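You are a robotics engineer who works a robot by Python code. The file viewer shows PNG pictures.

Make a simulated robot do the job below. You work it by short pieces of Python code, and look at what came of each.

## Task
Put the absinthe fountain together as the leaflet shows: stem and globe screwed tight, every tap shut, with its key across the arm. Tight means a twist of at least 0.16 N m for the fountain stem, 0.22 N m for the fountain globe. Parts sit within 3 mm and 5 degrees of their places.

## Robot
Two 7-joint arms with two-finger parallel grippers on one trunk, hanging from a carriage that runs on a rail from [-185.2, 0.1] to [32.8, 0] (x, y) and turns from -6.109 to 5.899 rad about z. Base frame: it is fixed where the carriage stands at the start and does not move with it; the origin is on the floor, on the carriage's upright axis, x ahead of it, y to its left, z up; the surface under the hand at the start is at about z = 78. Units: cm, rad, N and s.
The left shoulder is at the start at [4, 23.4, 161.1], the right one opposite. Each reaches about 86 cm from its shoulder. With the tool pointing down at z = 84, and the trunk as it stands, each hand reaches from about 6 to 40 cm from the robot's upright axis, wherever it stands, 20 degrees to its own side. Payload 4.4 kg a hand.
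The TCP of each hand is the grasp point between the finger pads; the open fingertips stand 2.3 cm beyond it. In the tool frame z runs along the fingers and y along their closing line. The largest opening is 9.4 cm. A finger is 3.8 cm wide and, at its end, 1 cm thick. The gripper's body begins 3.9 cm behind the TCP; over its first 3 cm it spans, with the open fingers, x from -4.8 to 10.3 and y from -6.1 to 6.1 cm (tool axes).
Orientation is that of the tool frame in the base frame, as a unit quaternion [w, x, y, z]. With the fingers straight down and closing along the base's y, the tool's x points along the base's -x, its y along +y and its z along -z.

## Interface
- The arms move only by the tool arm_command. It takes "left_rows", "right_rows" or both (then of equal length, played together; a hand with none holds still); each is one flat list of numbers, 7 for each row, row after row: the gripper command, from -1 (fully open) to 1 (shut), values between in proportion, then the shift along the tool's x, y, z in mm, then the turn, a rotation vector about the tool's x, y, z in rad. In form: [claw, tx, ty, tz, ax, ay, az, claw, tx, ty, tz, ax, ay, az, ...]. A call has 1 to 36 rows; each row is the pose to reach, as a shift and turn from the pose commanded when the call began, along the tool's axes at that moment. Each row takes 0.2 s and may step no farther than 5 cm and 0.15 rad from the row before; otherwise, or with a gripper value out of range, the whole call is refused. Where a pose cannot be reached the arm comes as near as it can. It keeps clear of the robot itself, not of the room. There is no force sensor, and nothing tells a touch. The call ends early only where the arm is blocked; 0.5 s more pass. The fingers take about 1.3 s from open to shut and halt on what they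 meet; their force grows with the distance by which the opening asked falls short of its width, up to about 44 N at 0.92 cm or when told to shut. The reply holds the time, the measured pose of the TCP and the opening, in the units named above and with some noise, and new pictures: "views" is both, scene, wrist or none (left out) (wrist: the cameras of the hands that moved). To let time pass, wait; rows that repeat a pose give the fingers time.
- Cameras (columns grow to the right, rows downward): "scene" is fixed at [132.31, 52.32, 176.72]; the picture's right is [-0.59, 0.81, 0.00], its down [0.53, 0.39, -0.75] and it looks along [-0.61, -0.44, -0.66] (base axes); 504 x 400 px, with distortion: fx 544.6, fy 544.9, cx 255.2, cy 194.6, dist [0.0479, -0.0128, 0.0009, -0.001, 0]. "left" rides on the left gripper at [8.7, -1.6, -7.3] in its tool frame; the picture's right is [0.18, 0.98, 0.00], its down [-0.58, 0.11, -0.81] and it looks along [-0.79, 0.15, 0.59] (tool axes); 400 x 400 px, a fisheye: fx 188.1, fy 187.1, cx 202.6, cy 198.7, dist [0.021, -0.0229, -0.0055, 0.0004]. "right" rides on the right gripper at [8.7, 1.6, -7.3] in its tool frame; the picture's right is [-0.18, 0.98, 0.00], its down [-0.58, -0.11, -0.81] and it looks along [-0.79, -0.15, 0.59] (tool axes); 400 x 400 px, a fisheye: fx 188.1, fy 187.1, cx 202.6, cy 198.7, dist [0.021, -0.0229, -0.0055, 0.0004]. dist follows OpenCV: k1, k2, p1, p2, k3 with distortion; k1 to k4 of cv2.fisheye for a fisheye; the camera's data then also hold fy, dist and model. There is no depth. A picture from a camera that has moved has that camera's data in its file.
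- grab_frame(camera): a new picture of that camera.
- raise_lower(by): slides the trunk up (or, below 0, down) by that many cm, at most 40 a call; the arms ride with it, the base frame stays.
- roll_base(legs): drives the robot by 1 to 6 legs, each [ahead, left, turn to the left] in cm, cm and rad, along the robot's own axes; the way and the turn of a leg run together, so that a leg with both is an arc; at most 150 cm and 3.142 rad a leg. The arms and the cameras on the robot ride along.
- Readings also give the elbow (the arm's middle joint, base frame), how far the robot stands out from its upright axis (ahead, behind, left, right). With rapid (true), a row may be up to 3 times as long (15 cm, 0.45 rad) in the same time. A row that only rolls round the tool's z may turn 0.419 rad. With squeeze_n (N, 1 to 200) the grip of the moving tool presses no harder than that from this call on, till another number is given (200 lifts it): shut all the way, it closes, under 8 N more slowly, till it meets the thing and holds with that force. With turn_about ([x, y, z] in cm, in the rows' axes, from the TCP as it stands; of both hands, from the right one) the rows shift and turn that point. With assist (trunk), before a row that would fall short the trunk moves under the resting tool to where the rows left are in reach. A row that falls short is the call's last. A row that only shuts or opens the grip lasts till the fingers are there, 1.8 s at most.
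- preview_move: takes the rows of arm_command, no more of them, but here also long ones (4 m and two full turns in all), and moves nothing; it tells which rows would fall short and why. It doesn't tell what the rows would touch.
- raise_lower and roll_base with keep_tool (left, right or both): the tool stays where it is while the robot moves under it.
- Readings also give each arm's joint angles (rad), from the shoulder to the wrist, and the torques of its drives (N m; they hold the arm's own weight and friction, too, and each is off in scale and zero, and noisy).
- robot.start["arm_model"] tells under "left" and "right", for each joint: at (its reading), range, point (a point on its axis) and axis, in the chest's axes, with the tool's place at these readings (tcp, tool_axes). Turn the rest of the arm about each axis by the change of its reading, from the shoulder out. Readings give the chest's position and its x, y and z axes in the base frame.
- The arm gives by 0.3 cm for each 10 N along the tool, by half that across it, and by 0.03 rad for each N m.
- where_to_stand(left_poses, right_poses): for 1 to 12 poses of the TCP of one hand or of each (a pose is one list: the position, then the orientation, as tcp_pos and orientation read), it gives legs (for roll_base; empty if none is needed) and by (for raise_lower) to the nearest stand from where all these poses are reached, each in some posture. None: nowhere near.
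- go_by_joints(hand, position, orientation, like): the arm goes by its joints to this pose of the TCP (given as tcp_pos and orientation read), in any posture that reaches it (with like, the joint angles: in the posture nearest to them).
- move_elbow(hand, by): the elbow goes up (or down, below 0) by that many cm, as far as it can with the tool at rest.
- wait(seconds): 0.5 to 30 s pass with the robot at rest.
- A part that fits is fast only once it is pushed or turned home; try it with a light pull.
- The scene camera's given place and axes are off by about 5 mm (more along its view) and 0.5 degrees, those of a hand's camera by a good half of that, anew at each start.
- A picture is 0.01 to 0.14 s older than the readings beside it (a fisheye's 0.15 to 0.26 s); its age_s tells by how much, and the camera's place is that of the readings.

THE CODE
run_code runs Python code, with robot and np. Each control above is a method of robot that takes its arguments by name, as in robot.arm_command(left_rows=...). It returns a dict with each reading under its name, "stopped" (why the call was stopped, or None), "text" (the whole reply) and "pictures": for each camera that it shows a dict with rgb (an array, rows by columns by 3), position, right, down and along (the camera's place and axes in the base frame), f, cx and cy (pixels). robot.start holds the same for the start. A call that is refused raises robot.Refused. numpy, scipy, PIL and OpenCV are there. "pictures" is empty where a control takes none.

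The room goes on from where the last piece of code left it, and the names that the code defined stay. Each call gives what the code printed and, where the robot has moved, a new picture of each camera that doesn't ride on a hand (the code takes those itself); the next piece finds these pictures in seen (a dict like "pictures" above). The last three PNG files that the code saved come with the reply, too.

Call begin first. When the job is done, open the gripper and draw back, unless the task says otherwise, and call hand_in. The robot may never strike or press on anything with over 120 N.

Request:
begin()

```text
The code runs in /workdir/runs/start0.
time: 0.0
left_tcp_pos: [44.33, 6.8, 110.23]
left_orientation: [0.0, 0.001, 1.0, 0.0]
left_gripper_width: 9.41
left_joint angles: [0.433, 0.237, -0.895, 1.491, 0.478, -1.597, 0.829]
left_joint torques: [14.85, -1.9, 3.41, 6.37, 0.07, 0.08, -0.01]
left_elbow: [21.44, 29.61, 128.42]
right_tcp_pos: [39.24, -33.83, 105.36]
right_orientation: [0.0, 0.0, 1.0, -0.002]
right_gripper_width: 9.39
right_joint angles: [0.134, 0.689, -0.592, 1.576, 0.661, -1.332, 0.463]
right_joint torques: [9.0, 10.27, 5.31, 5.57, -0.05, -0.06, -0.08]
right_elbow: [10.52, -46.0, 131.9]
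trunk travel left (down, up): [-74.8, 2.2]
robot x, y, heading: [-0.03, 0.21, -0.001]
stands out: [49.8, 9.4, 37.9, 54.2]
chest position: [-0.02, -0.04, 161.14]
chest axes: [[1.0, 0.0, 0.0], [0.0, 1.0, 0.0], [0.0, 0.0, 1.0]]
at 0 s; pictures: scene
```

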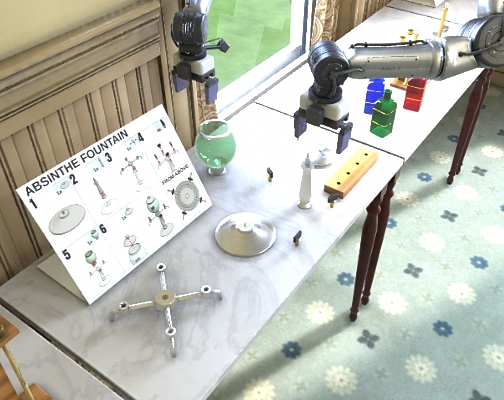

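```python
import numpy as np, cv2
from PIL import Image
print(robot.start.keys())
print(robot.start['text'])
print(robot.start['arm_model'])
for c in ['scene','left','right']:
    r=robot.grab_frame(camera=c)
    p=r['pictures'][c]
    print(c,{k:v for k,v in p.items() if k!='rgb'})
    Image.fromarray(p['rgb']).resize((p['rgb'].shape[1]*5//2,p['rgb'].shape[0]*5//2),Image.BICUBIC).save(c+'.png')
print([m for m in dir(robot) if not m.startswith('_')])
```

```text
dict_keys(['stopped', 'text', 'time', 'left_tcp_pos', 'left_orientation', 'left_gripper_width', 'left_joint angles', 'left_joint torques', 'left_elbow', 'right_tcp_pos', 'right_orientation', 'right_gripper_width', 'right_joint angles', 'right_joint torques', 'right_elbow', 'trunk travel left (down, up)', 'robot x, y, heading', 'stands out', 'chest position', 'chest axes', 'pictures', 'arm_model'])
time: 0.0
left_tcp_pos: [44.33, 6.8, 110.23]
left_orientation: [0.0, 0.001, 1.0, 0.0]
left_gripper_width: 9.41
left_joint angles: [0.433, 0.237, -0.895, 1.491, 0.478, -1.597, 0.829]
left_joint torques: [14.85, -1.9, 3.41, 6.37, 0.07, 0.08, -0.01]
left_elbow: [21.44, 29.61, 128.42]
right_tcp_pos: [39.24, -33.83, 105.36]
right_orientation: [0.0, 0.0, 1.0, -0.002]
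right_gripper_width: 9.39
right_joint angles: [0.134, 0.689, -0.592, 1.576, 0.661, -1.332, 0.463]
right_joint torques: [9.0, 10.27, 5.31, 5.57, -0.05, -0.06, -0.08]
right_elbow: [10.52, -46.0, 131.9]
trunk travel left (down, up): [-74.8, 2.2]
robot x, y, heading: [-0.03, 0.21, -0.001]
stands out: [49.8, 9.4, 37.9, 54.2]
chest position: [-0.02, -0.04, 161.14]
chest axes: [[1.0, 0.0, 0.0], [0.0, 1.0, 0.0], [0.0, 0.0, 1.0]]
{'left': {'at': [0.43284, 0.23667, -0.89518, 1.49121, 0.47857, -1.59663, 0.8299], 'range': [[-1.15192, 2.96706], [-0.40143, 2.56563], [-2.56563, 2.56563], [0.03491, 2.51327], [-2.86234, 2.86234], [-2.00713, 2.00713], [-3.00197, 3.00197]], 'point': [[4.0, 16.14, 0.0], [4.0, 23.43, 0.0], [8.58, 26.07, -9.91], [21.29, 29.84, -32.75], [29.42, 23.08, -35.25], [44.36, 6.75, -34.68], [44.36, 6.75, -40.18]], 'axis': [[0.0, -1.0, 0.0], [0.9078, 0.0, 0.4194], [-0.4077, -0.2344, 0.8825], [-0.6469, -0.608, -0.4604], [-0.6748, 0.7375, -0.0257], [-0.7378, -0.6751, 0.0001], [0.0002, -0.0001, 1.0]], 'slides': [False, False, False, False, False, False, False], 'tcp': [44.36, 6.76, -50.88], 'tool_axes': [[-1.0, -0.0001, 0.0002], [-0.0001, 1.0, 0.0001], [-0.0002, 0.0001, -1.0]]}, 'right': {'at': [0.13422, 0.68871, -0.59167, 1.57533, 0.66096, -1.33186, 0.46216], 'range': [[-1.15192, 2.96706], [-0.40143, 2.56563], [-2.56563, 2.56563], [0.03491, 2.51327], [-2.86234, 2.86234], [-2.00713, 2.00713], [-3.00197, 3.00197]], 'point': [[4.0, -16.14, 0.0], [4.0, -23.44, 0.0], [5.16, -30.57, -8.59], [10.59, -45.89, -29.4], [19.98, -43.35, -34.27], [39.23, -33.76, -39.51], [39.23, -33.76, -45.01]], 'axis': [[0.0, -1.0, 0.0], [-0.991, 0.0, -0.1338], [0.1033, -0.6355, -0.7652], [0.4822, -0.6408, 0.5973], [0.8695, 0.4335, -0.2368], [0.4465, -0.8948, 0.0011], [0.0004, -0.001, -1.0]], 'slides':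 [False, False, False, False, False, False, False], 'tcp': [39.23, -33.77, -55.71], 'tool_axes': [[-1.0, -0.0007, -0.0004], [-0.0007, 1.0, -0.001], [0.0004, -0.001, -1.0]]}}
scene {'position': array([132.31,  52.32, 176.72]), 'right': array([-0.5875,  0.8092,  0.    ]), 'down': array([ 0.5315,  0.3859, -0.7541]), 'along': array([-0.6102, -0.443 , -0.6568]), 'f': 544.6, 'cx': 255.2, 'cy': 194.6, 'fy': 544.9, 'dist': array([ 0.0479, -0.0128,  0.0009, -0.001 ,  0.    ]), 'model': 'radial', 'age_s': 0.021}
left {'position': array([ 35.58,   5.05, 117.49]), 'right': array([-1.833e-01,  9.831e-01, -5.000e-04]), 'down': array([0.5809, 0.1087, 0.8067]), 'along': array([ 0.7931,  0.1476, -0.5909]), 'f': 188.1, 'cx': 202.6, 'cy': 198.7, 'fy': 187.1, 'dist': array([ 0.021 , -0.0229, -0.0055,  0.0004]), 'model': 'fisheye', 'age_s': 0.188}
right {'position': array([ 30.32, -32.08, 112.65]), 'right': array([ 0.1825,  0.9832, -0.0017]), 'down': array([ 0.5819, -0.1066,  0.8062]), 'along': array([ 0.7925, -0.1482, -0.5915]), 'f': 188.1, 'cx': 202.6, 'cy': 198.7, 'fy': 187.1, 'dist': array([ 0.021 , -0.0229, -0.0055,  0.0004]), 'model': 'fisheye', 'age_s': 0.231}
['Refused', 'start']
at 0 s; pictures: scene.png, left.png, right.png
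```

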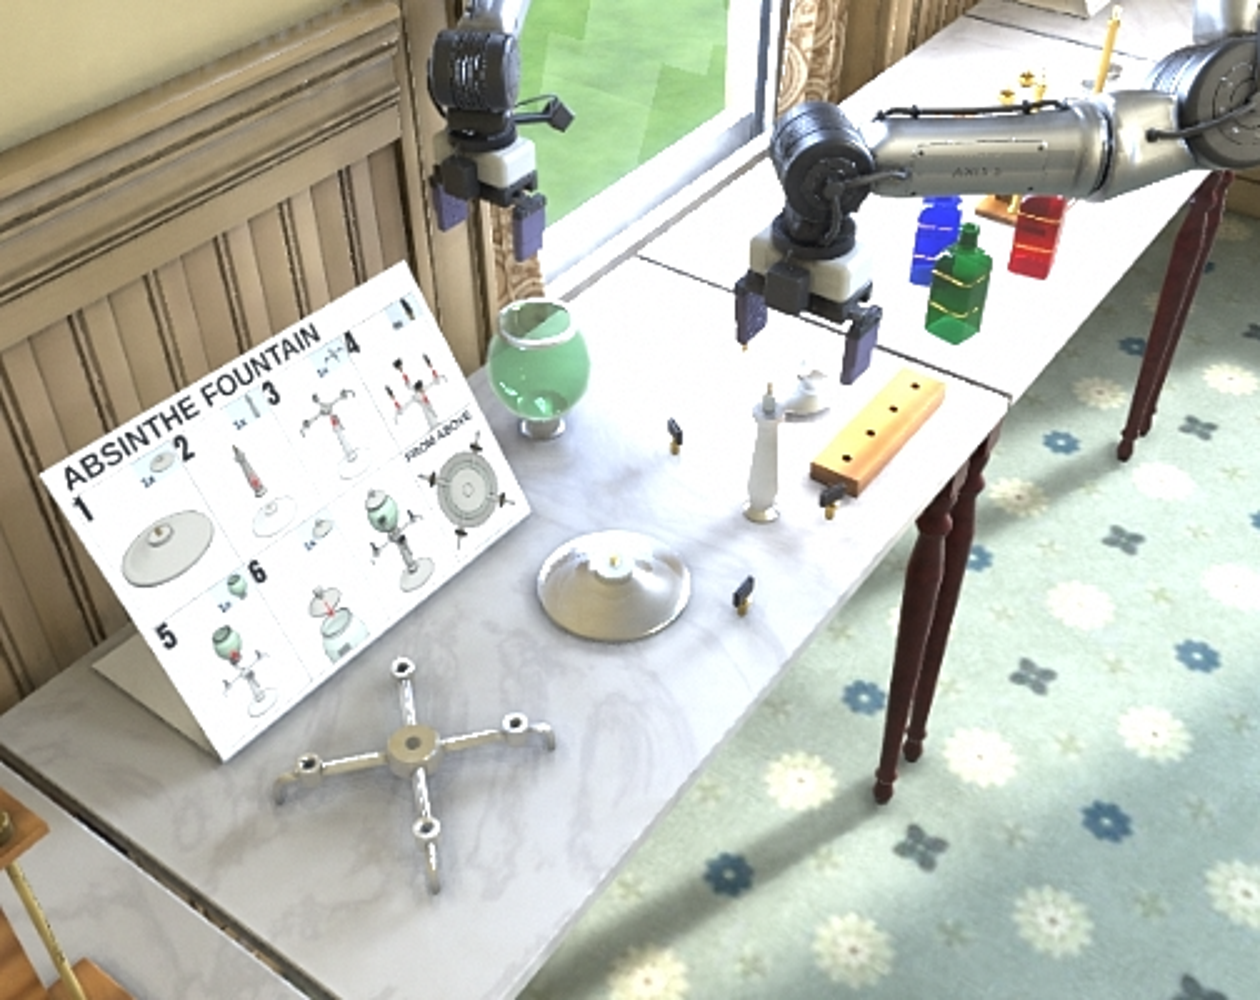

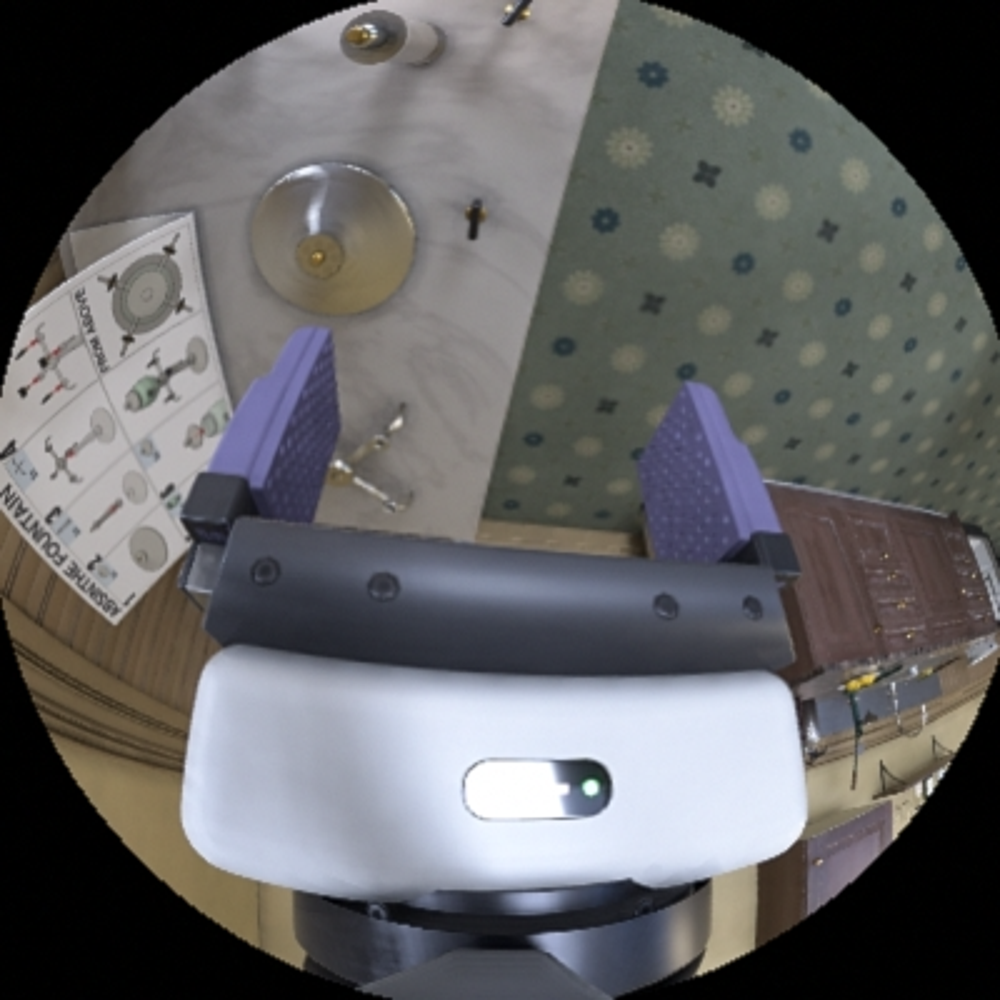

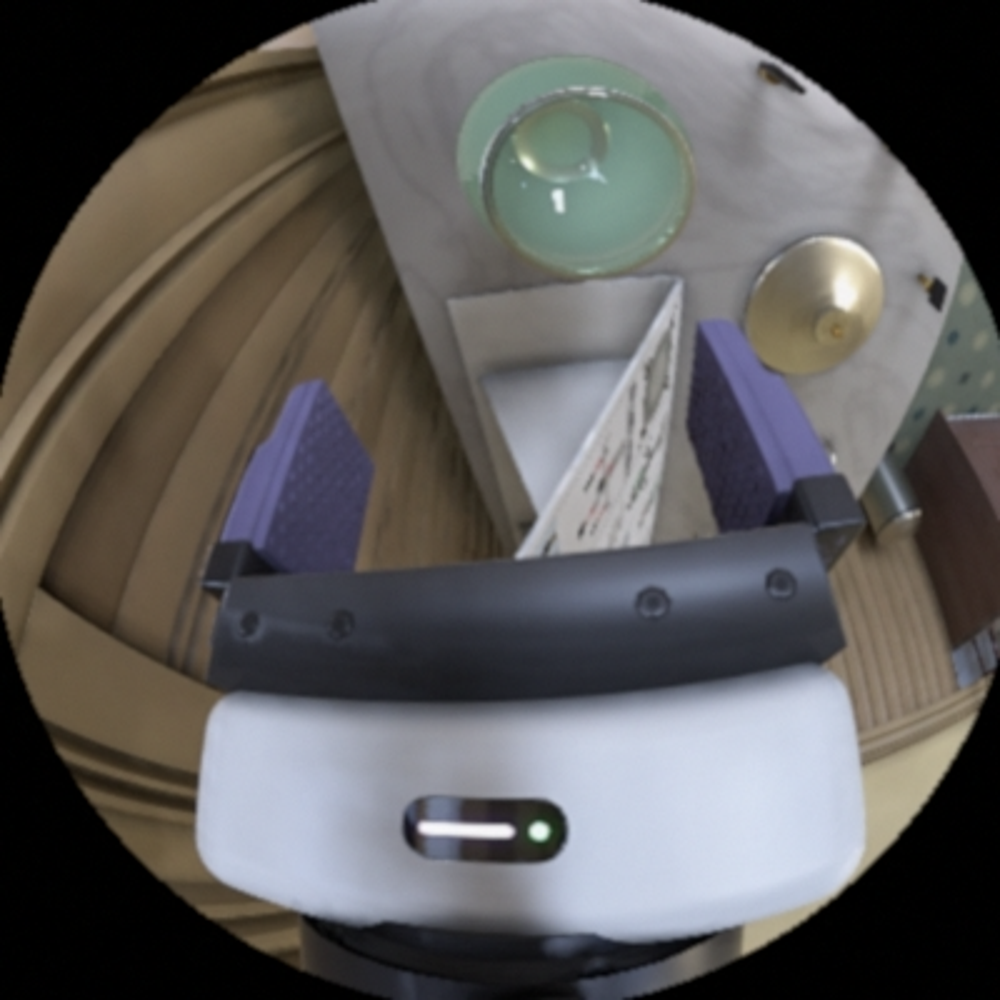

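```python
import numpy as np, cv2, time
from PIL import Image, ImageDraw
from scipy.spatial.transform import Rotation as Rot
from scipy.optimize import least_squares
np.set_printoptions(precision=3,suppress=True,linewidth=150)
def K_of(p): return np.array([[p['f'],0,p['cx']],[0,p['fy'],p['cy']],[0,0,1.]])
def Rc_of(p):
    M=np.array([p['right'],p['down'],p['along']]).T
    u,s,vt=np.linalg.svd(M); return u@vt
def ray(p,uv):
    uv=np.array(uv,float).reshape(-1,2)
    if p['model']=='fisheye':
        x=(uv[:,0]-p['cx'])/p['f']; y=(uv[:,1]-p['cy'])/p['fy']
        td=np.hypot(x,y); t=td.copy(); k=p['dist']
        for i in range(20):
            f=t*(1+k[0]*t**2+k[1]*t**4+k[2]*t**6+k[3]*t**8)-td
            df=1+3*k[0]*t**2+5*k[1]*t**4+7*k[2]*t**6+9*k[3]*t**8
            t=t-f/df
        s=np.sin(t)/np.maximum(td,1e-9)
        d=np.stack([x*s,y*s,np.cos(t)],1)
    else:
        n=cv2.undistortPoints(uv.reshape(-1,1,2),K_of(p),np.array(p['dist'])).reshape(-1,2)
        d=np.c_[n,np.ones(len(n))]; d/=np.linalg.norm(d,axis=1)[:,None]
    d=d@Rc_of(p).T
    return d[0] if len(d)==1 else d
def proj(p,X):
    X=np.array(X,float).reshape(-1,3)
    c=(X-p['position'])@Rc_of(p)
    if p['model']=='fisheye':
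        r=np.hypot(c[:,0],c[:,1]); t=np.arctan2(r,c[:,2]); k=p['dist']
        td=t*(1+k[0]*t**2+k[1]*t**4+k[2]*t**6+k[3]*t**8)
        s=td/np.maximum(r,1e-9)
        uv=np.stack([c[:,0]*s*p['f']+p['cx'],c[:,1]*s*p['fy']+p['cy']],1)
    else:
        uv=cv2.projectPoints(c.reshape(-1,1,3),np.zeros(3),np.zeros(3),K_of(p),np.array(p['dist']))[0].reshape(-1,2)
    return uv[0] if len(uv)==1 else uv
def onz(p,uv,z):
    d=ray(p,uv); o=p['position']
    if d.ndim==1: return o+d*(z-o[2])/d[2]
    return o+d*((z-o[2])/d[:,2])[:,None]
def tri(obs):
    A=np.zeros((3,3));b=np.zeros(3)
    for p,uv in obs:
        d=ray(p,uv);M=np.eye(3)-np.outer(d,d);A+=M;b+=M@p['position']
    X=np.linalg.solve(A,b)
    return X,[np.round(proj(p,X)-np.array(uv),1) for p,uv in obs]
def grab(c,n=1):
    ps=[robot.grab_frame(camera=c)['pictures'][c] for i in range(n)]
    p=dict(ps[-1])
    if n>1:
        p['rgb']=np.mean([q['rgb'].astype(float) for q in ps],0).round().astype(np.uint8)
        for k in ['position','right','down','along']: p[k]=np.mean([q[k] for q in ps],0)
    return p
def crop(p,name,box=None,s=None,grid=True,pts=None,gain=1.0,gamma=1.0,lines=None):
    im=p['rgb'] if isinstance(p,dict) else p
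    if box is None: box=(0,0,im.shape[1],im.shape[0])
    x0,y0,x1,y1=[int(round(v)) for v in box]
    if s is None: s=max(1,int(1000/max(x1-x0,y1-y0)*2)/2)
    if gain!=1 or gamma!=1: im=(np.clip((im/255.)**gamma*gain,0,1)*255).astype(np.uint8)
    I=Image.fromarray(im).crop((x0,y0,x1,y1)).resize((int((x1-x0)*s),int((y1-y0)*s)),Image.BICUBIC)
    D=ImageDraw.Draw(I)
    T=lambda u,v:((u-x0+.5)*s,(v-y0+.5)*s)
    if grid:
        st=50 if (x1-x0)>250 else (20 if (x1-x0)>120 else 10)
        for u in range((x0//st+1)*st,x1,st):
            a=T(u,y0)[0]; D.line([(a,0),(a,10)],fill=(255,0,0)); D.text((a+2,10),str(u),fill=(255,0,0))
            for v in range((y0//st+1)*st,y1,st):
                a,b=T(u,v); D.line([(a-2,b),(a+2,b)],fill=(255,0,0));D.line([(a,b-2),(a,b+2)],fill=(255,0,0))
        for v in range((y0//st+1)*st,y1,st):
            b=T(x0,v)[1]; D.line([(0,b),(10,b)],fill=(255,0,0)); D.text((12,b-4),str(v),fill=(255,0,0))
    if pts is not None:
        for u,v in np.array(pts).reshape(-1,2):
            a,b=T(u,v); D.ellipse([a-1.5,b-1.5,a+1.5,b+1.5],fill=(0,255,255))
    if lines is not None:
        for L in lines: D.line([T(u,v) for u,v in L],fill=(0,255,0))
    if name: I.save(name+'.png')
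    return I
S0=grab('scene',4); L0=grab('left',2); R0=grab('right',2)
crop(S0,'a',(10,90,230,320),s=5,grid=False)
crop(S0,'b',(180,100,400,280),s=5.5,gamma=2.0)
f=2.5
c=lambda a,b:(a/f-.5,b/f-.5)
print('base top',tri([(S0,c(614,560)),(L0,c(318,259)),(R0,c(836,330))]))
print('tap1',tri([(S0,c(743,612)),(L0,c(476,212)),(R0,c(927,283))]))
print('stem top',tri([(S0,c(770,385)),(L0,c(352,37))]))
print('tap3',tri([(S0,c(676,452)),(R0,c(765,73))]))
for n,uv in dict(cross=(412,760),globe=(541,432),tap2=(830,517),lid=(805,410),tap4=(745,350),edge1=(1008,398),edge2=(530,975),stem=(762,515),rack1=(845,495),rack2=(945,400),leaf1=(222,760),leaf2=(530,512)).items(): print(n,onz(S0,c(*uv),78))
```

```text
base top (array([53.446, -7.459, 81.235]), [array([ 2., -1.]), array([ 1.3, -0.8]), array([-2.6,  2. ])])
tap1 (array([49.066,  5.357, 78.257]), [array([ 2.1, -2.1]), array([ 2.3, -0.4]), array([-3. ,  1.4])])
stem top (array([34.747, -2.093, 93.895]), [array([0.1, 0.1]), array([-0.3,  0.1])])
tap3 (array([ 31.7  , -14.607,  77.386]), [array([ 2.5, -1. ]), array([-2.7,  2. ])])
cross [82.541 -8.941 78.   ]
globe [ 39.326 -29.244  78.   ]
tap2 [32.4    5.168 78.   ]
lid [17.786 -6.637 78.   ]
tap4 [ 11.657 -18.958  78.   ]
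edge1 [ 1.62  11.707 78.   ]
edge2 [92.299 12.775 78.   ]
stem [36.431 -0.922 78.   ]
rack1 [28.313  4.698 78.   ]
rack2 [ 6.354  5.834 78.   ]
leaf1 [ 92.389 -22.682  78.   ]
leaf2 [ 50.761 -21.482  78.   ]
at 0 s; pictures: a.png, b.png
```

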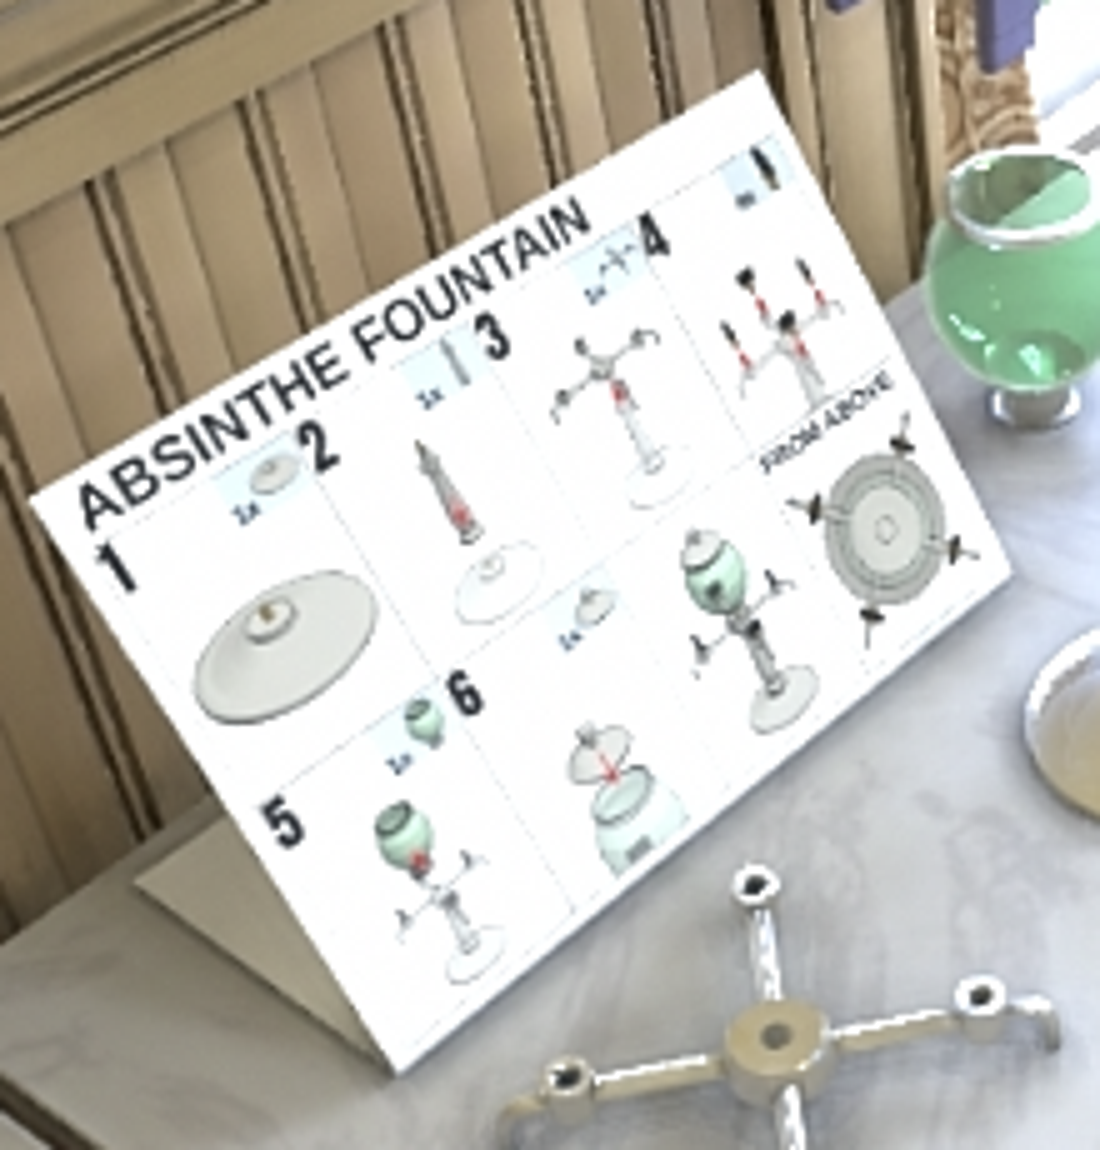

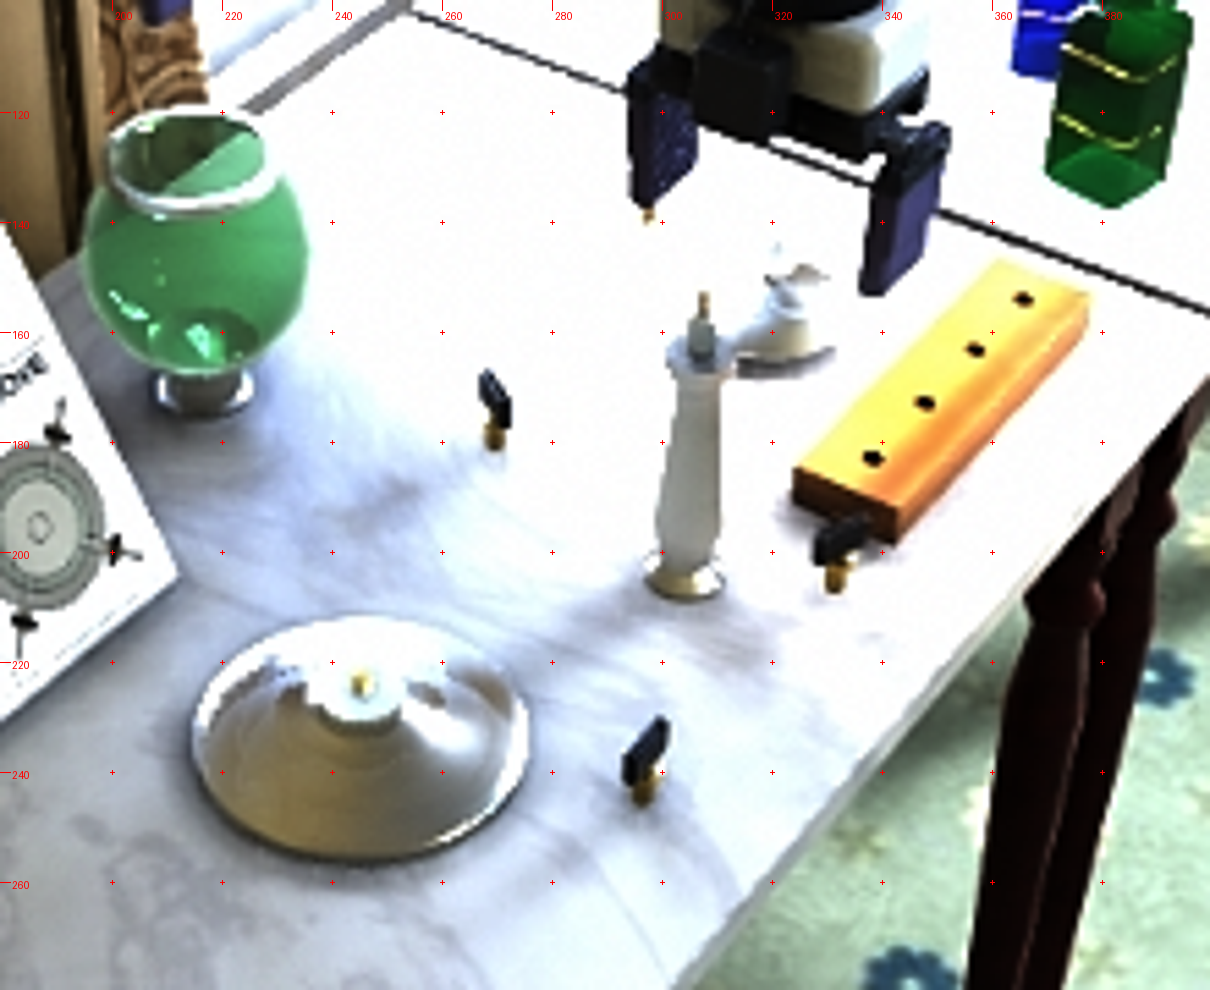

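```python
r=robot.grab_frame(camera='left'); print(r.keys()); print(r['text'])
rs=[robot.wait(seconds=0.5) for i in range(10)]
for k in ['left_tcp_pos','left_orientation','left_joint angles','left_joint torques','right_joint torques','right_tcp_pos','left_gripper_width','robot x, y, heading','chest position']:
    a=np.array([x[k] for x in rs]); print(k,np.round(a.mean(0),4),np.round(a.std(0),4))
print(rs[-1]['left_tcp_pos'],rs[-1]['left_orientation'],rs[-1]['left_joint angles'],rs[-1]['left_joint torques'],rs[-1]['time'])
AM=robot.start['arm_model']
def fk(h,q,chest=(0,0,161.14),head=0.,allp=False):
    m=AM[h]; R=np.eye(3); t=np.zeros(3); pts=[]; axs=[]
    for i in range(7):
        a=np.array(m['axis'][i]); a=a/np.linalg.norm(a); p=np.array(m['point'][i])
        pts.append(R@p+t); axs.append(R@a)
        Ri=Rot.from_rotvec(a*(q[i]-m['at'][i])).as_matrix()
        t=t+R@(p-Ri@p); R=R@Ri
    C=Rot.from_rotvec([0,0,head]).as_matrix()
    P=C@(R@np.array(m['tcp'])+t)+chest; RR=C@R@np.array(m['tool_axes']).T
    if allp: return P,RR,np.array(pts)@C.T+chest,np.array(axs)@C.T
    return P,RR
print(fk('left',np.zeros(7),allp=True))
print(fk('right',np.zeros(7),allp=True))
```

```text
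dict_keys(['stopped', 'text', 'taken', 'pictures'])
taken
left_tcp_pos [ 44.329   6.794 110.229] [0.003 0.005 0.003]
left_orientation [0.    0.001 1.    0.   ] [0. 0. 0. 0.]
left_joint angles [ 0.433  0.237 -0.895  1.491  0.478 -1.597  0.829] [0.    0.    0.    0.    0.    0.    0.001]
left_joint torques [14.77  -1.852  3.241  6.378  0.099  0.048 -0.015] [0.103 0.141 0.076 0.032 0.009 0.013 0.014]
right_joint torques [ 8.919 10.22   5.571  5.609 -0.038 -0.052 -0.086] [0.067 0.113 0.1   0.076 0.021 0.021 0.02 ]
right_tcp_pos [ 39.241 -33.839 105.36 ] [0.003 0.005 0.   ]
left_gripper_width 9.41 0.0
robot x, y, heading [-0.03   0.21  -0.001] [0. 0. 0.]
chest position [ -0.02  -0.04 161.14] [0. 0. 0.]
[44.33, 6.79, 110.23] [0.0, 0.001, 1.0, 0.0] [0.433, 0.237, -0.895, 1.491, 0.478, -1.597, 0.829] [14.64, -2.07, 3.24, 6.38, 0.1, 0.05, -0.01] 5.1
(array([ 4.01 , 23.44 , 74.938]), array([[-1., -0., -0.],
       [-0.,  1., -0.],
       [ 0., -0., -1.]]), array([[  4.   ,  16.14 , 161.14 ],
       [  4.   ,  23.43 , 161.14 ],
       [  4.001,  23.437, 149.908],
       [  7.132,  23.435, 123.686],
       [  4.013,  23.433, 113.278],
       [  4.011,  23.43 ,  91.138],
       [  4.011,  23.431,  85.638]]), array([[ 0., -1.,  0.],
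       [ 1.,  0., -0.],
       [ 0.,  0.,  1.],
       [ 0., -1.,  0.],
       [ 0.,  0.,  1.],
       [ 0., -1.,  0.],
       [ 0.,  0.,  1.]]))
(array([  3.99 , -23.428,  74.942]), array([[-1., -0., -0.],
       [-0.,  1.,  0.],
       [ 0.,  0., -1.]]), array([[  4.   , -16.14 , 161.14 ],
       [  4.   , -23.44 , 161.14 ],
       [  4.   , -23.436, 149.916],
       [  7.124, -23.44 , 123.696],
       [  3.995, -23.431, 113.278],
       [  3.994, -23.437,  91.142],
       [  3.994, -23.43 ,  85.642]]), array([[ 0., -1.,  0.],
       [-1.,  0.,  0.],
       [-0.,  0., -1.],
       [ 0., -1., -0.],
       [-0.,  0., -1.],
       [ 0., -1., -0.],
       [-0.,  0., -1.]]))
at 5 s; pictures: scene
```

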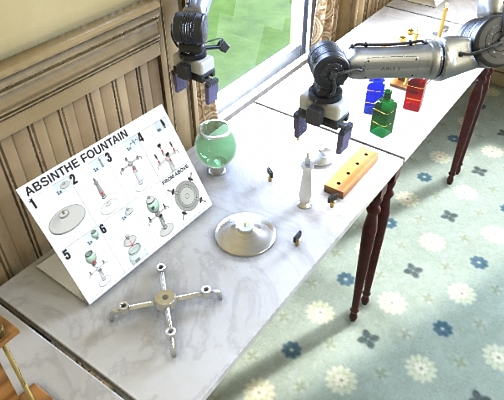

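```python
print('leaflet top far',tri([(S0,c(42,472)),(L0,c(115,622))]))
print('leaflet bottom near',tri([(S0,c(530,512)),(L0,c(192,213)),(R0,c(683,280))]))
st=rs[-1]
GR={'left':-1.,'right':-1.}
def q2R(q): return Rot.from_quat([q[1],q[2],q[3],q[0]]).as_matrix()
def R2q(R):
    q=Rot.from_matrix(R).as_quat(); return [float(q[3]),float(q[0]),float(q[1]),float(q[2])]
def pose(h,s=None):
    s=s or st
    return np.array(s[h+'_tcp_pos'],float),q2R(s[h+'_orientation'])
def upd(r):
    global st
    if 'left_tcp_pos' in r or 'right_tcp_pos' in r:
        n=dict(st); n.update(r); st=n
    if r.get('stopped'): print('STOPPED:',r['stopped'])
    return r
def Rz(a): return Rot.from_rotvec([0,0,a]).as_matrix()
def Rx(a): return Rot.from_rotvec([a,0,0]).as_matrix()
def Ry(a): return Rot.from_rotvec([0,a,0]).as_matrix()
RD=np.diag([-1.,1,-1])
def down(yaw_deg=0,tilt_deg=0):
    # yaw: heading that the camera looks along (0=+x); tilt: fingers swung from down towards that heading (camera goes under)  ; negative: away
    return Rz(np.radians(yaw_deg))@Ry(-np.radians(tilt_deg))@RD
def zx(z,x):
    z=np.array(z,float);z/=np.linalg.norm(z);x=np.array(x,float);x=x-z*(x@z);x/=np.linalg.norm(x)
    return np.array([x,np.cross(z,x),z]).T
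def mkrows(h,way,step=3.,rstep=0.12,g=None):
    P0,R0_=pose(h); P,R=P0,R0_; rows=[]
    g=GR[h] if g is None else g
    for (P1,R1) in way:
        P1=P if P1 is None else np.array(P1,float); R1=R if R1 is None else R1
        rv=Rot.from_matrix(R.T@R1).as_rotvec()
        n=max(1,int(np.ceil(max(np.linalg.norm(P1-P)/step,np.linalg.norm(rv)/rstep))))
        for i in range(1,n+1):
            Pi=P+(P1-P)*i/n; Ri=R@Rot.from_rotvec(rv*i/n).as_matrix()
            rows.append([g,*(R0_.T@(Pi-P0)*10),*Rot.from_matrix(R0_.T@Ri).as_rotvec()])
        P,R=P1,R1
    return np.array(rows)
def send(h,rows,**kw):
    kw.setdefault('views','none')
    r=robot.arm_command(**{h+'_rows':[float(v) for v in np.array(rows).ravel()]},**kw)
    GR[h]=float(np.array(rows).reshape(-1,7)[-1,0])
    return upd(r)
def prev(h,P,R=None):
    rows=mkrows(h,[(P,R)],4.5,0.14)
    r=robot.preview_move(**{h+'_rows':[float(v) for v in rows.ravel()]}); return r['text']
def show(h):
    P,R=pose(h)
    print(h,'P',P,'z',R[:,2],'x',R[:,0],'w',st[h+'_gripper_width'],'q',st[h+'_joint angles'],'elb',st[h+'_elbow'],'t7',st[h+'_joint torques'][6])
def move(h,P=None,R=None,step=3.,rstep=0.12,quiet=False,**kw):
    Pc,Rc=pose(h); P=Pc if P is None else np.array(P,float); R=Rc if R is None else R
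    for it in range(20):
        rows=mkrows(h,[(P,R)],step,rstep)
        r=send(h,rows[:36],**kw)
        if r.get('stopped') or len(rows)<=36: break
    Pc,Rc=pose(h); e=np.linalg.norm(Pc-P); er=np.linalg.norm(Rot.from_matrix(Rc.T@R).as_rotvec())
    if not quiet or e>0.3 or er>0.02: show(h); print('   err',round(e,2),round(er,3))
    if r.get('stopped') or e>1.0 or er>0.08: 
        print(r['text'][:400]); raise RuntimeError('move short')
    return r
def wid2g(w): return float(np.clip(1-2*w/9.4,-1,1))
def grip(h,g,n=1,**kw):
    r=send(h,[[g,0,0,0,0,0,0]]*n,**kw); print(h,'width',st[h+'_gripper_width']); return r
def gobj(h,P,R,like=None):
    kw={} if like is None else {'like':[float(v) for v in like]}
    r=upd(robot.go_by_joints(hand=h,position=[float(v) for v in P],orientation=R2q(R),**kw)); show(h); return r
PICS={}
def snap(h,name,n=2):
    p=grab(h,n); 
    if h!='scene': p['tcp']=pose(h); p['hand']=h; p['q']=st[h+'_joint angles']; p['w']=st[h+'_gripper_width']; p['base']=st['robot x, y, heading']; p['chest']=st['chest position']
    PICS[name]=p; return p
snap('left','L0'); snap('right','R0'); PICS['S0']=S0
r=move('right',[30,-25,118],RD); print(r['text'])
snap('right','R1'); crop(PICS['R1'],'a')
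```

```text
leaflet top far (array([ 91.483, -38.006, 103.663]), [array([-0.3, -0.7]), array([ 0.3, -0.2])])
leaflet bottom near (array([ 49.988, -21.578,  77.783]), [array([ 1.6, -1.1]), array([ 1.7, -0.3]), array([-2.6,  1.8])])
right P [ 29.81 -25.15 118.23] z [ 0.    -0.004 -1.   ] x [-1.  0. -0.] w 9.39 q [-0.005, 0.757, -0.579, 2.215, 0.613, -1.703, 0.829] elb [6.58, -47.64, 132.81] t7 -0.13
   err 0.33 0.004
time: 6.8
left_tcp_pos: [44.33, 6.79, 110.23]
left_orientation: [0.0, 0.001, 1.0, 0.0]
left_gripper_width: 9.41
left_joint angles: [0.433, 0.237, -0.895, 1.491, 0.478, -1.597, 0.829]
left_joint torques: [14.56, -1.74, 3.1, 6.79, 0.05, 0.06, 0.0]
left_elbow: [21.44, 29.61, 128.42]
right_tcp_pos: [29.81, -25.15, 118.23]
right_orientation: [0.0, 0.0, 1.0, -0.002]
right_gripper_width: 9.39
right_joint angles: [-0.005, 0.757, -0.579, 2.215, 0.613, -1.703, 0.829]
right_joint torques: [5.96, 8.08, 4.78, 6.12, 0.05, 0.03, -0.13]
right_elbow: [6.58, -47.64, 132.81]
right joints allow a turn about the tool's z of: [3.142, -4.363]
trunk travel left (down, up): [-74.8, 2.2]
robot x, y, heading: [-0.03, 0.21, -0.001]
stands out: [49.8, 9.4, 37.8, 56.0]
chest position: [-0.02, -0.04, 161.14]
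chest axes: [[1.0, 0.0, 0.0], [0.0, 1.0, 0.0], [0.0, 0.0, 1.0]]
at 7 s; pictures: scene, a.png
```

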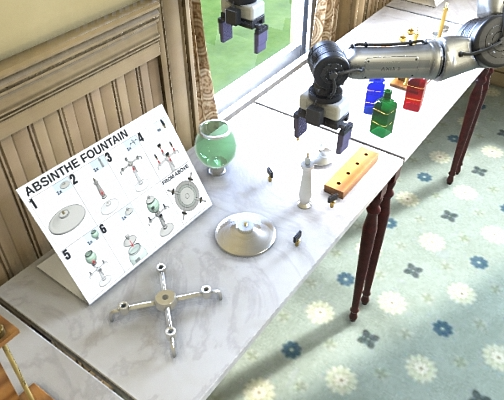

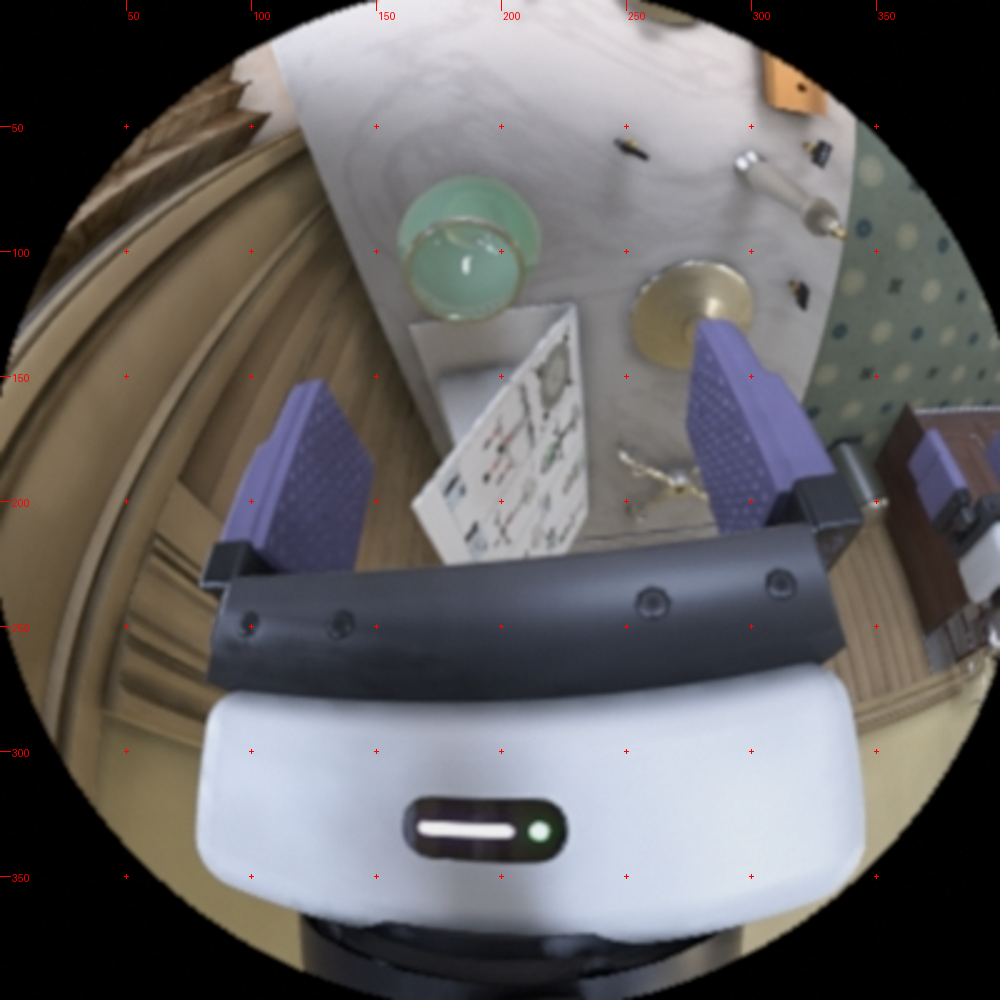

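```python
upd(robot.wait(seconds=0.5)); show('right')
p=PICS['R1']
for uv in [(110,20),(123,53),(150,120),(176,180)]: print(onz(p,uv,78))
for uv in [(0,716),(135,620),(560,298),(640,256),(850,100)]: print(onz(S0,c(*uv),78))
crop(grab('scene',2),'a',(0,0,340,200),s=3.5)
```

```text
right P [ 29.86 -25.15 118.2 ] z [ 0.    -0.004 -1.   ] x [-1.  0. -0.] w 9.39 q [-0.005, 0.757, -0.579, 2.211, 0.614, -1.702, 0.827] elb [6.58, -47.64, 132.81] t7 -0.12
[ 12.385 -43.524  78.   ]
[ 23.116 -43.283  78.   ]
[ 44.489 -43.24   78.   ]
[ 71.349 -43.194  78.   ]
[100.739 -42.982  78.   ]
[ 85.859 -42.862  78.   ]
[ 16.027 -44.953  78.   ]
[  1.423 -42.572  78.   ]
[-57.477 -42.979  78.   ]
at 7 s; pictures: scene, a.png
```

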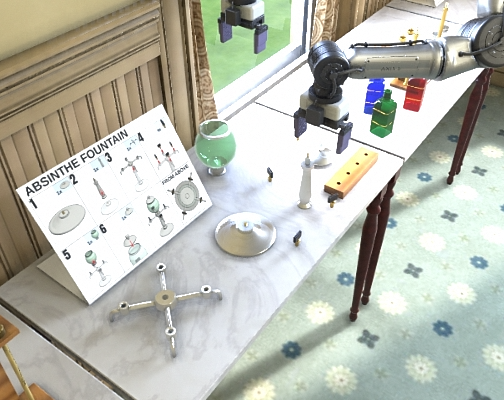

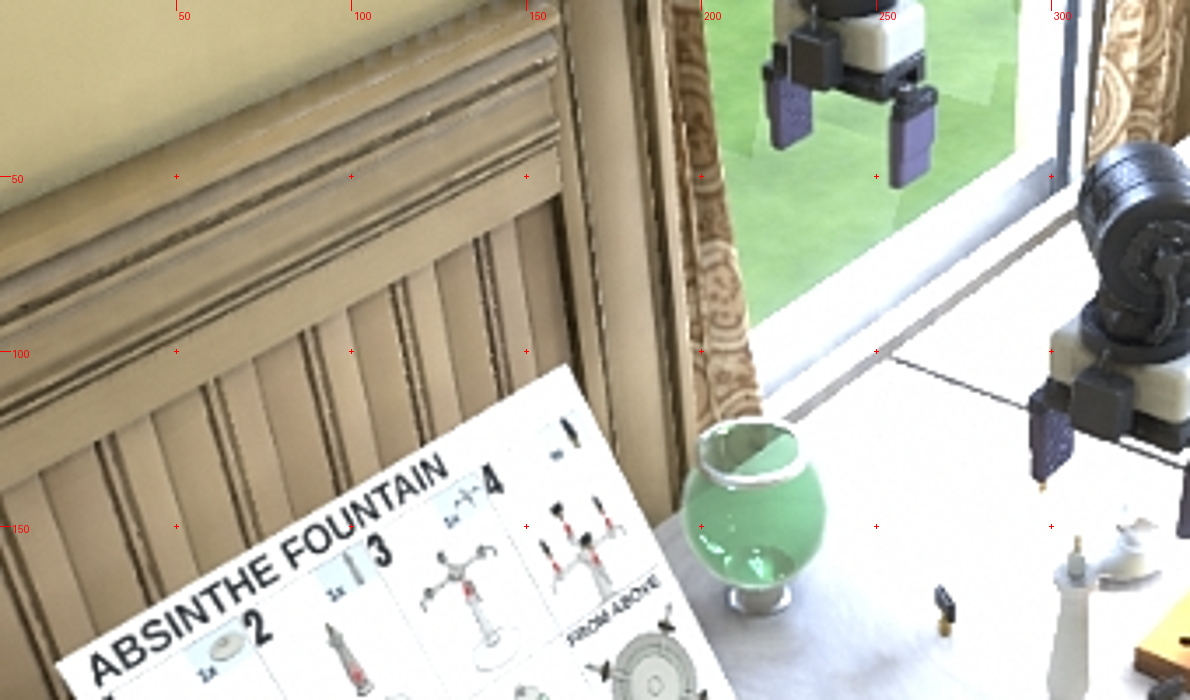

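```python
def warp(p,O,U,V,nu,nv):
    a,b=np.meshgrid(np.arange(nu),np.arange(nv))
    X=np.array(O)+a[...,None]*np.array(U)+b[...,None]*np.array(V)
    uv=proj(p,X.reshape(-1,3)).reshape(nv,nu,2).astype(np.float32)
    return cv2.remap(p['rgb'],uv[...,0],uv[...,1],cv2.INTER_CUBIC)
ims=[]
for y in [-50,-58,-66]:
    ims.append(np.vstack([warp(PICS[n],[100,y,130],[-.25,0,0],[0,0,-.25],400,300) for n in ['S0','R0','R1']]))
Image.fromarray(np.hstack(ims)).save('a.png')
```

```text
at 7 s; pictures: a.png
```

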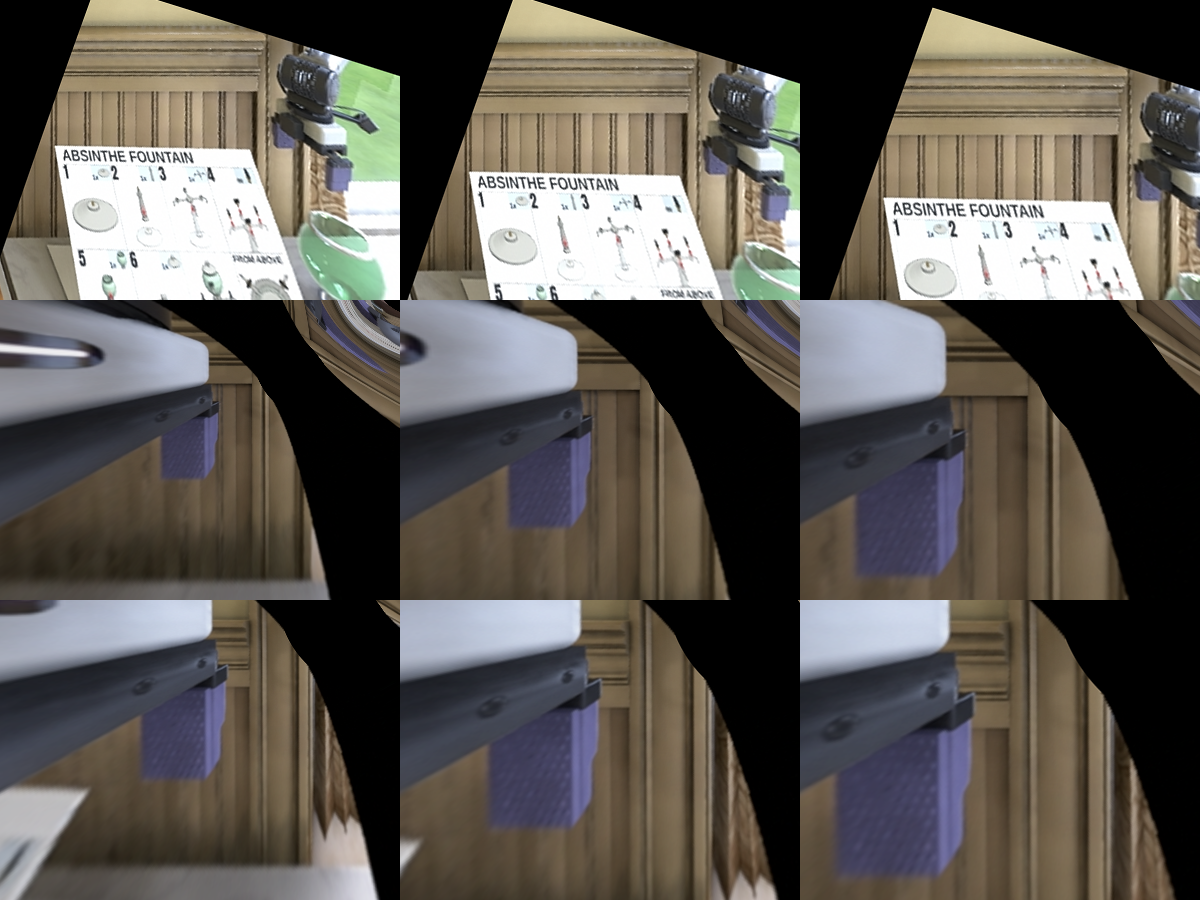

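```python
r=upd(robot.move_elbow(hand='right',by=-8)); print(r['text'])
for h in ['left','right']:
    P,R,pts,ax=fk(h,st[h+'_joint angles'],np.array(st['chest position']),allp=True); print(h,P,pose(h)[0],pts[3])
```

```text
time: 8.8
left_tcp_pos: [44.33, 6.77, 110.24]
left_orientation: [0.0, 0.001, 1.0, 0.0]
left_gripper_width: 9.41
left_joint angles: [0.433, 0.237, -0.895, 1.491, 0.478, -1.597, 0.831]
left_joint torques: [14.76, -1.72, 3.15, 6.41, 0.08, 0.11, -0.03]
left_elbow: [21.44, 29.61, 128.42]
right_tcp_pos: [29.85, -25.18, 118.25]
right_orientation: [-0.001, -0.001, 1.0, 0.002]
right_gripper_width: 9.39
right_joint angles: [-0.206, 0.283, -0.133, 2.213, 0.269, -1.951, 0.293]
right_joint torques: [3.54, 4.19, 1.86, 6.98, -0.1, 0.02, -0.03]
right_elbow: [-0.08, -33.35, 125.16]
trunk travel left (down, up): [-74.8, 2.2]
robot x, y, heading: [-0.03, 0.21, -0.001]
stands out: [49.8, 9.4, 37.8, 40.0]
chest position: [-0.02, -0.05, 161.13]
chest axes: [[1.0, 0.0, 0.0], [0.0, 1.0, -0.0001], [0.0, 0.0001, 1.0]]
left [ 44.358   6.749 110.248] [ 44.33   6.77 110.24] [ 21.275  29.803 128.385]
right [ 29.858 -25.184 118.281] [ 29.85 -25.18 118.25] [ -0.366 -33.547 125.189]
at 9 s; pictures: scene
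```

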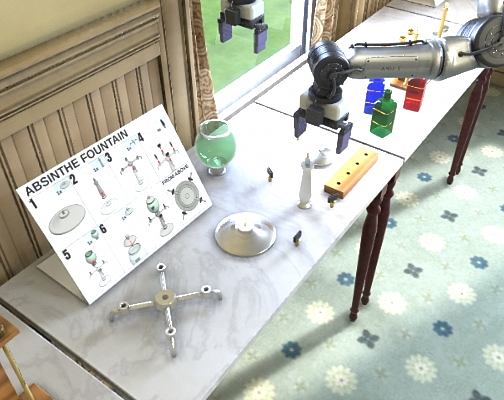

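```python
def stance():
    ca=np.array(st['chest axes']); return np.array(st['chest position'],float),float(np.arctan2(ca[0][1],ca[0][0]))
def ik(h,P,R,q0=None,chest=None,head=None,wq=0.02,elb=None):
    ch,hd=stance(); chest=ch if chest is None else np.array(chest,float); head=hd if head is None else head
    rg=np.array(AM[h]['range']); q0=np.array(st[h+'_joint angles'] if q0 is None else q0,float)
    q0=np.clip(q0,rg[:,0]+.03,rg[:,1]-.03)
    def f(q):
        p,r,pts,ax=fk(h,q,chest,head,True)
        return np.r_[p-P,20*Rot.from_matrix(r.T@R).as_rotvec(),wq*(q-q0)]
    s=least_squares(f,q0,bounds=(rg[:,0]+.02,rg[:,1]-.02),max_nfev=60)
    p,r,pts,ax=fk(h,s.x,chest,head,True)
    return s.x,float(np.linalg.norm(s.fun[:6])),pts[3]
def iks(h,P,R,chest=None,head=None,n=14,seed=0):
    rng=np.random.default_rng(seed); rg=np.array(AM[h]['range']); out=[]
    for i in range(n):
        q0=rng.uniform(rg[:,0]*.7,rg[:,1]*.7); q0[3]=1.3; q0[0]=rng.uniform(-.5,1); q0[1]=rng.uniform(0,1); q0[2]=rng.uniform(-1.2,.6)
        q,e,el=ik(h,P,R,q0,chest,head)
        if e<0.05: out.append((float(np.min(np.minimum(q-rg[:,0],rg[:,1]-q))),q,el))
    out.sort(key=lambda t:-t[0]); return out
move('right',[26,-16,116],RD); print(st['stands out'])
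move('left',[40,8,116],RD)
r=upd(robot.roll_base(legs=[[30,0,0]])); print(r['text'])
```

```text
right P [ 26.38 -16.07 115.76] z [ 0.004 -0.002 -1.   ] x [-1.     0.002 -0.004] w 9.39 q [-0.267, 0.166, -0.36, 2.208, 0.058, -1.899, 0.41] elb [-3.15, -28.65, 124.47] t7 -0.13
   err 0.45 0.005
[49.8, 10.7, 37.8, 35.2]
left P [ 40.4    8.08 115.92] z [ 0.002 -0.    -1.   ] x [-1.     0.002 -0.002] w 9.41 q [0.38, 0.314, -0.869, 1.784, 0.499, -1.778, 0.915] elb [19.41, 33.19, 127.82] t7 0.03
   err 0.42 0.003
time: 13.4
left_tcp_pos: [70.15, 7.99, 115.82]
left_orientation: [0.0, 0.001, 1.0, 0.0]
left_gripper_width: 9.41
left_joint angles: [0.38, 0.314, -0.867, 1.784, 0.499, -1.78, 0.915]
left_joint torques: [13.68, -0.39, 3.29, 6.49, 0.11, 0.09, 0.0]
left_elbow: [49.13, 32.73, 128.25]
right_tcp_pos: [56.25, -16.08, 115.99]
right_orientation: [0.001, 0.001, 1.0, 0.0]
right_gripper_width: 9.39
right_joint angles: [-0.269, 0.168, -0.358, 2.21, 0.061, -1.899, 0.408]
right_joint torques: [2.3, 0.45, 0.48, 7.54, -0.03, -0.03, -0.1]
right_elbow: [26.87, -28.29, 124.48]
trunk travel left (down, up): [-74.8, 2.2]
robot x, y, heading: [29.73, -0.3, -0.0]
stands out: [45.8, 10.7, 40.2, 35.2]
chest position: [29.8, 0.05, 161.01]
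chest axes: [[1.0, 0.0, 0.0001], [0.0, 1.0, 0.0], [-0.0001, 0.0, 1.0]]
at 13 s; pictures: scene
```

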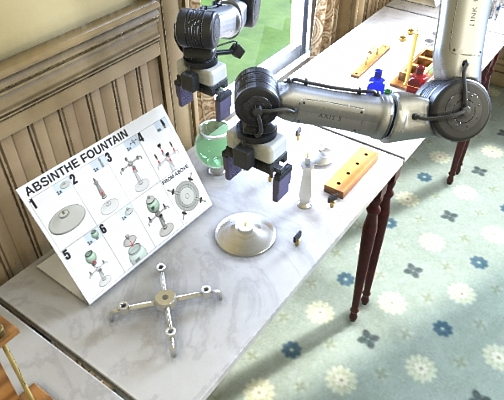

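```python
def move(h,P=None,R=None,step=3.,rstep=0.12,quiet=False,fix=True,**kw):
    Pc,Rc=pose(h); P=Pc if P is None else np.array(P,float); R=Rc if R is None else R
    for it in range(20):
        rows=mkrows(h,[(P,R)],step,rstep)
        last=len(rows)<=33
        rows=np.vstack([rows]+[rows[-1:]]*3) if last else rows[:33]
        if not last: rows=np.vstack([rows]+[rows[-1:]]*3)
        r=send(h,rows,**kw)
        if r.get('stopped') or last: break
    def err():
        Pc,Rc=pose(h); return np.linalg.norm(Pc-P),np.linalg.norm(Rot.from_matrix(Rc.T@R).as_rotvec())
    e,er=err()
    if fix and not r.get('stopped') and e<1 and er<0.08 and (e>0.06 or er>0.006):
        upd(robot.wait(seconds=0.5)); e,er=err()
        if e>0.06 or er>0.006:
            rows=mkrows(h,[(P,R)],step,rstep); r=send(h,np.vstack([rows]*3),**kw); e,er=err()
    if not quiet or e>0.3 or er>0.02: show(h); print('   err',round(e,2),round(er,3),'out',st['stands out'])
    if r.get('stopped') or e>1.0 or er>0.08: 
        print(r['text'][:400]); raise RuntimeError('move short')
    return r
snap('left','L1'); snap('right','R2')
R=down(-90,30); P=np.array([73,-9,107.])
print(ik('left',P,R)); print(prev('left',P,R))
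crop(PICS['L1'],'a'); crop(PICS['R2'],'b')
```

```text
(array([ 0.579,  0.119, -1.229,  1.217,  0.923, -0.934, -0.684]), 0.0005595272068919093, array([ 55.222,  24.985, 130.165]))
every row is in reach
at 13 s; pictures: scene, a.png, b.png
```

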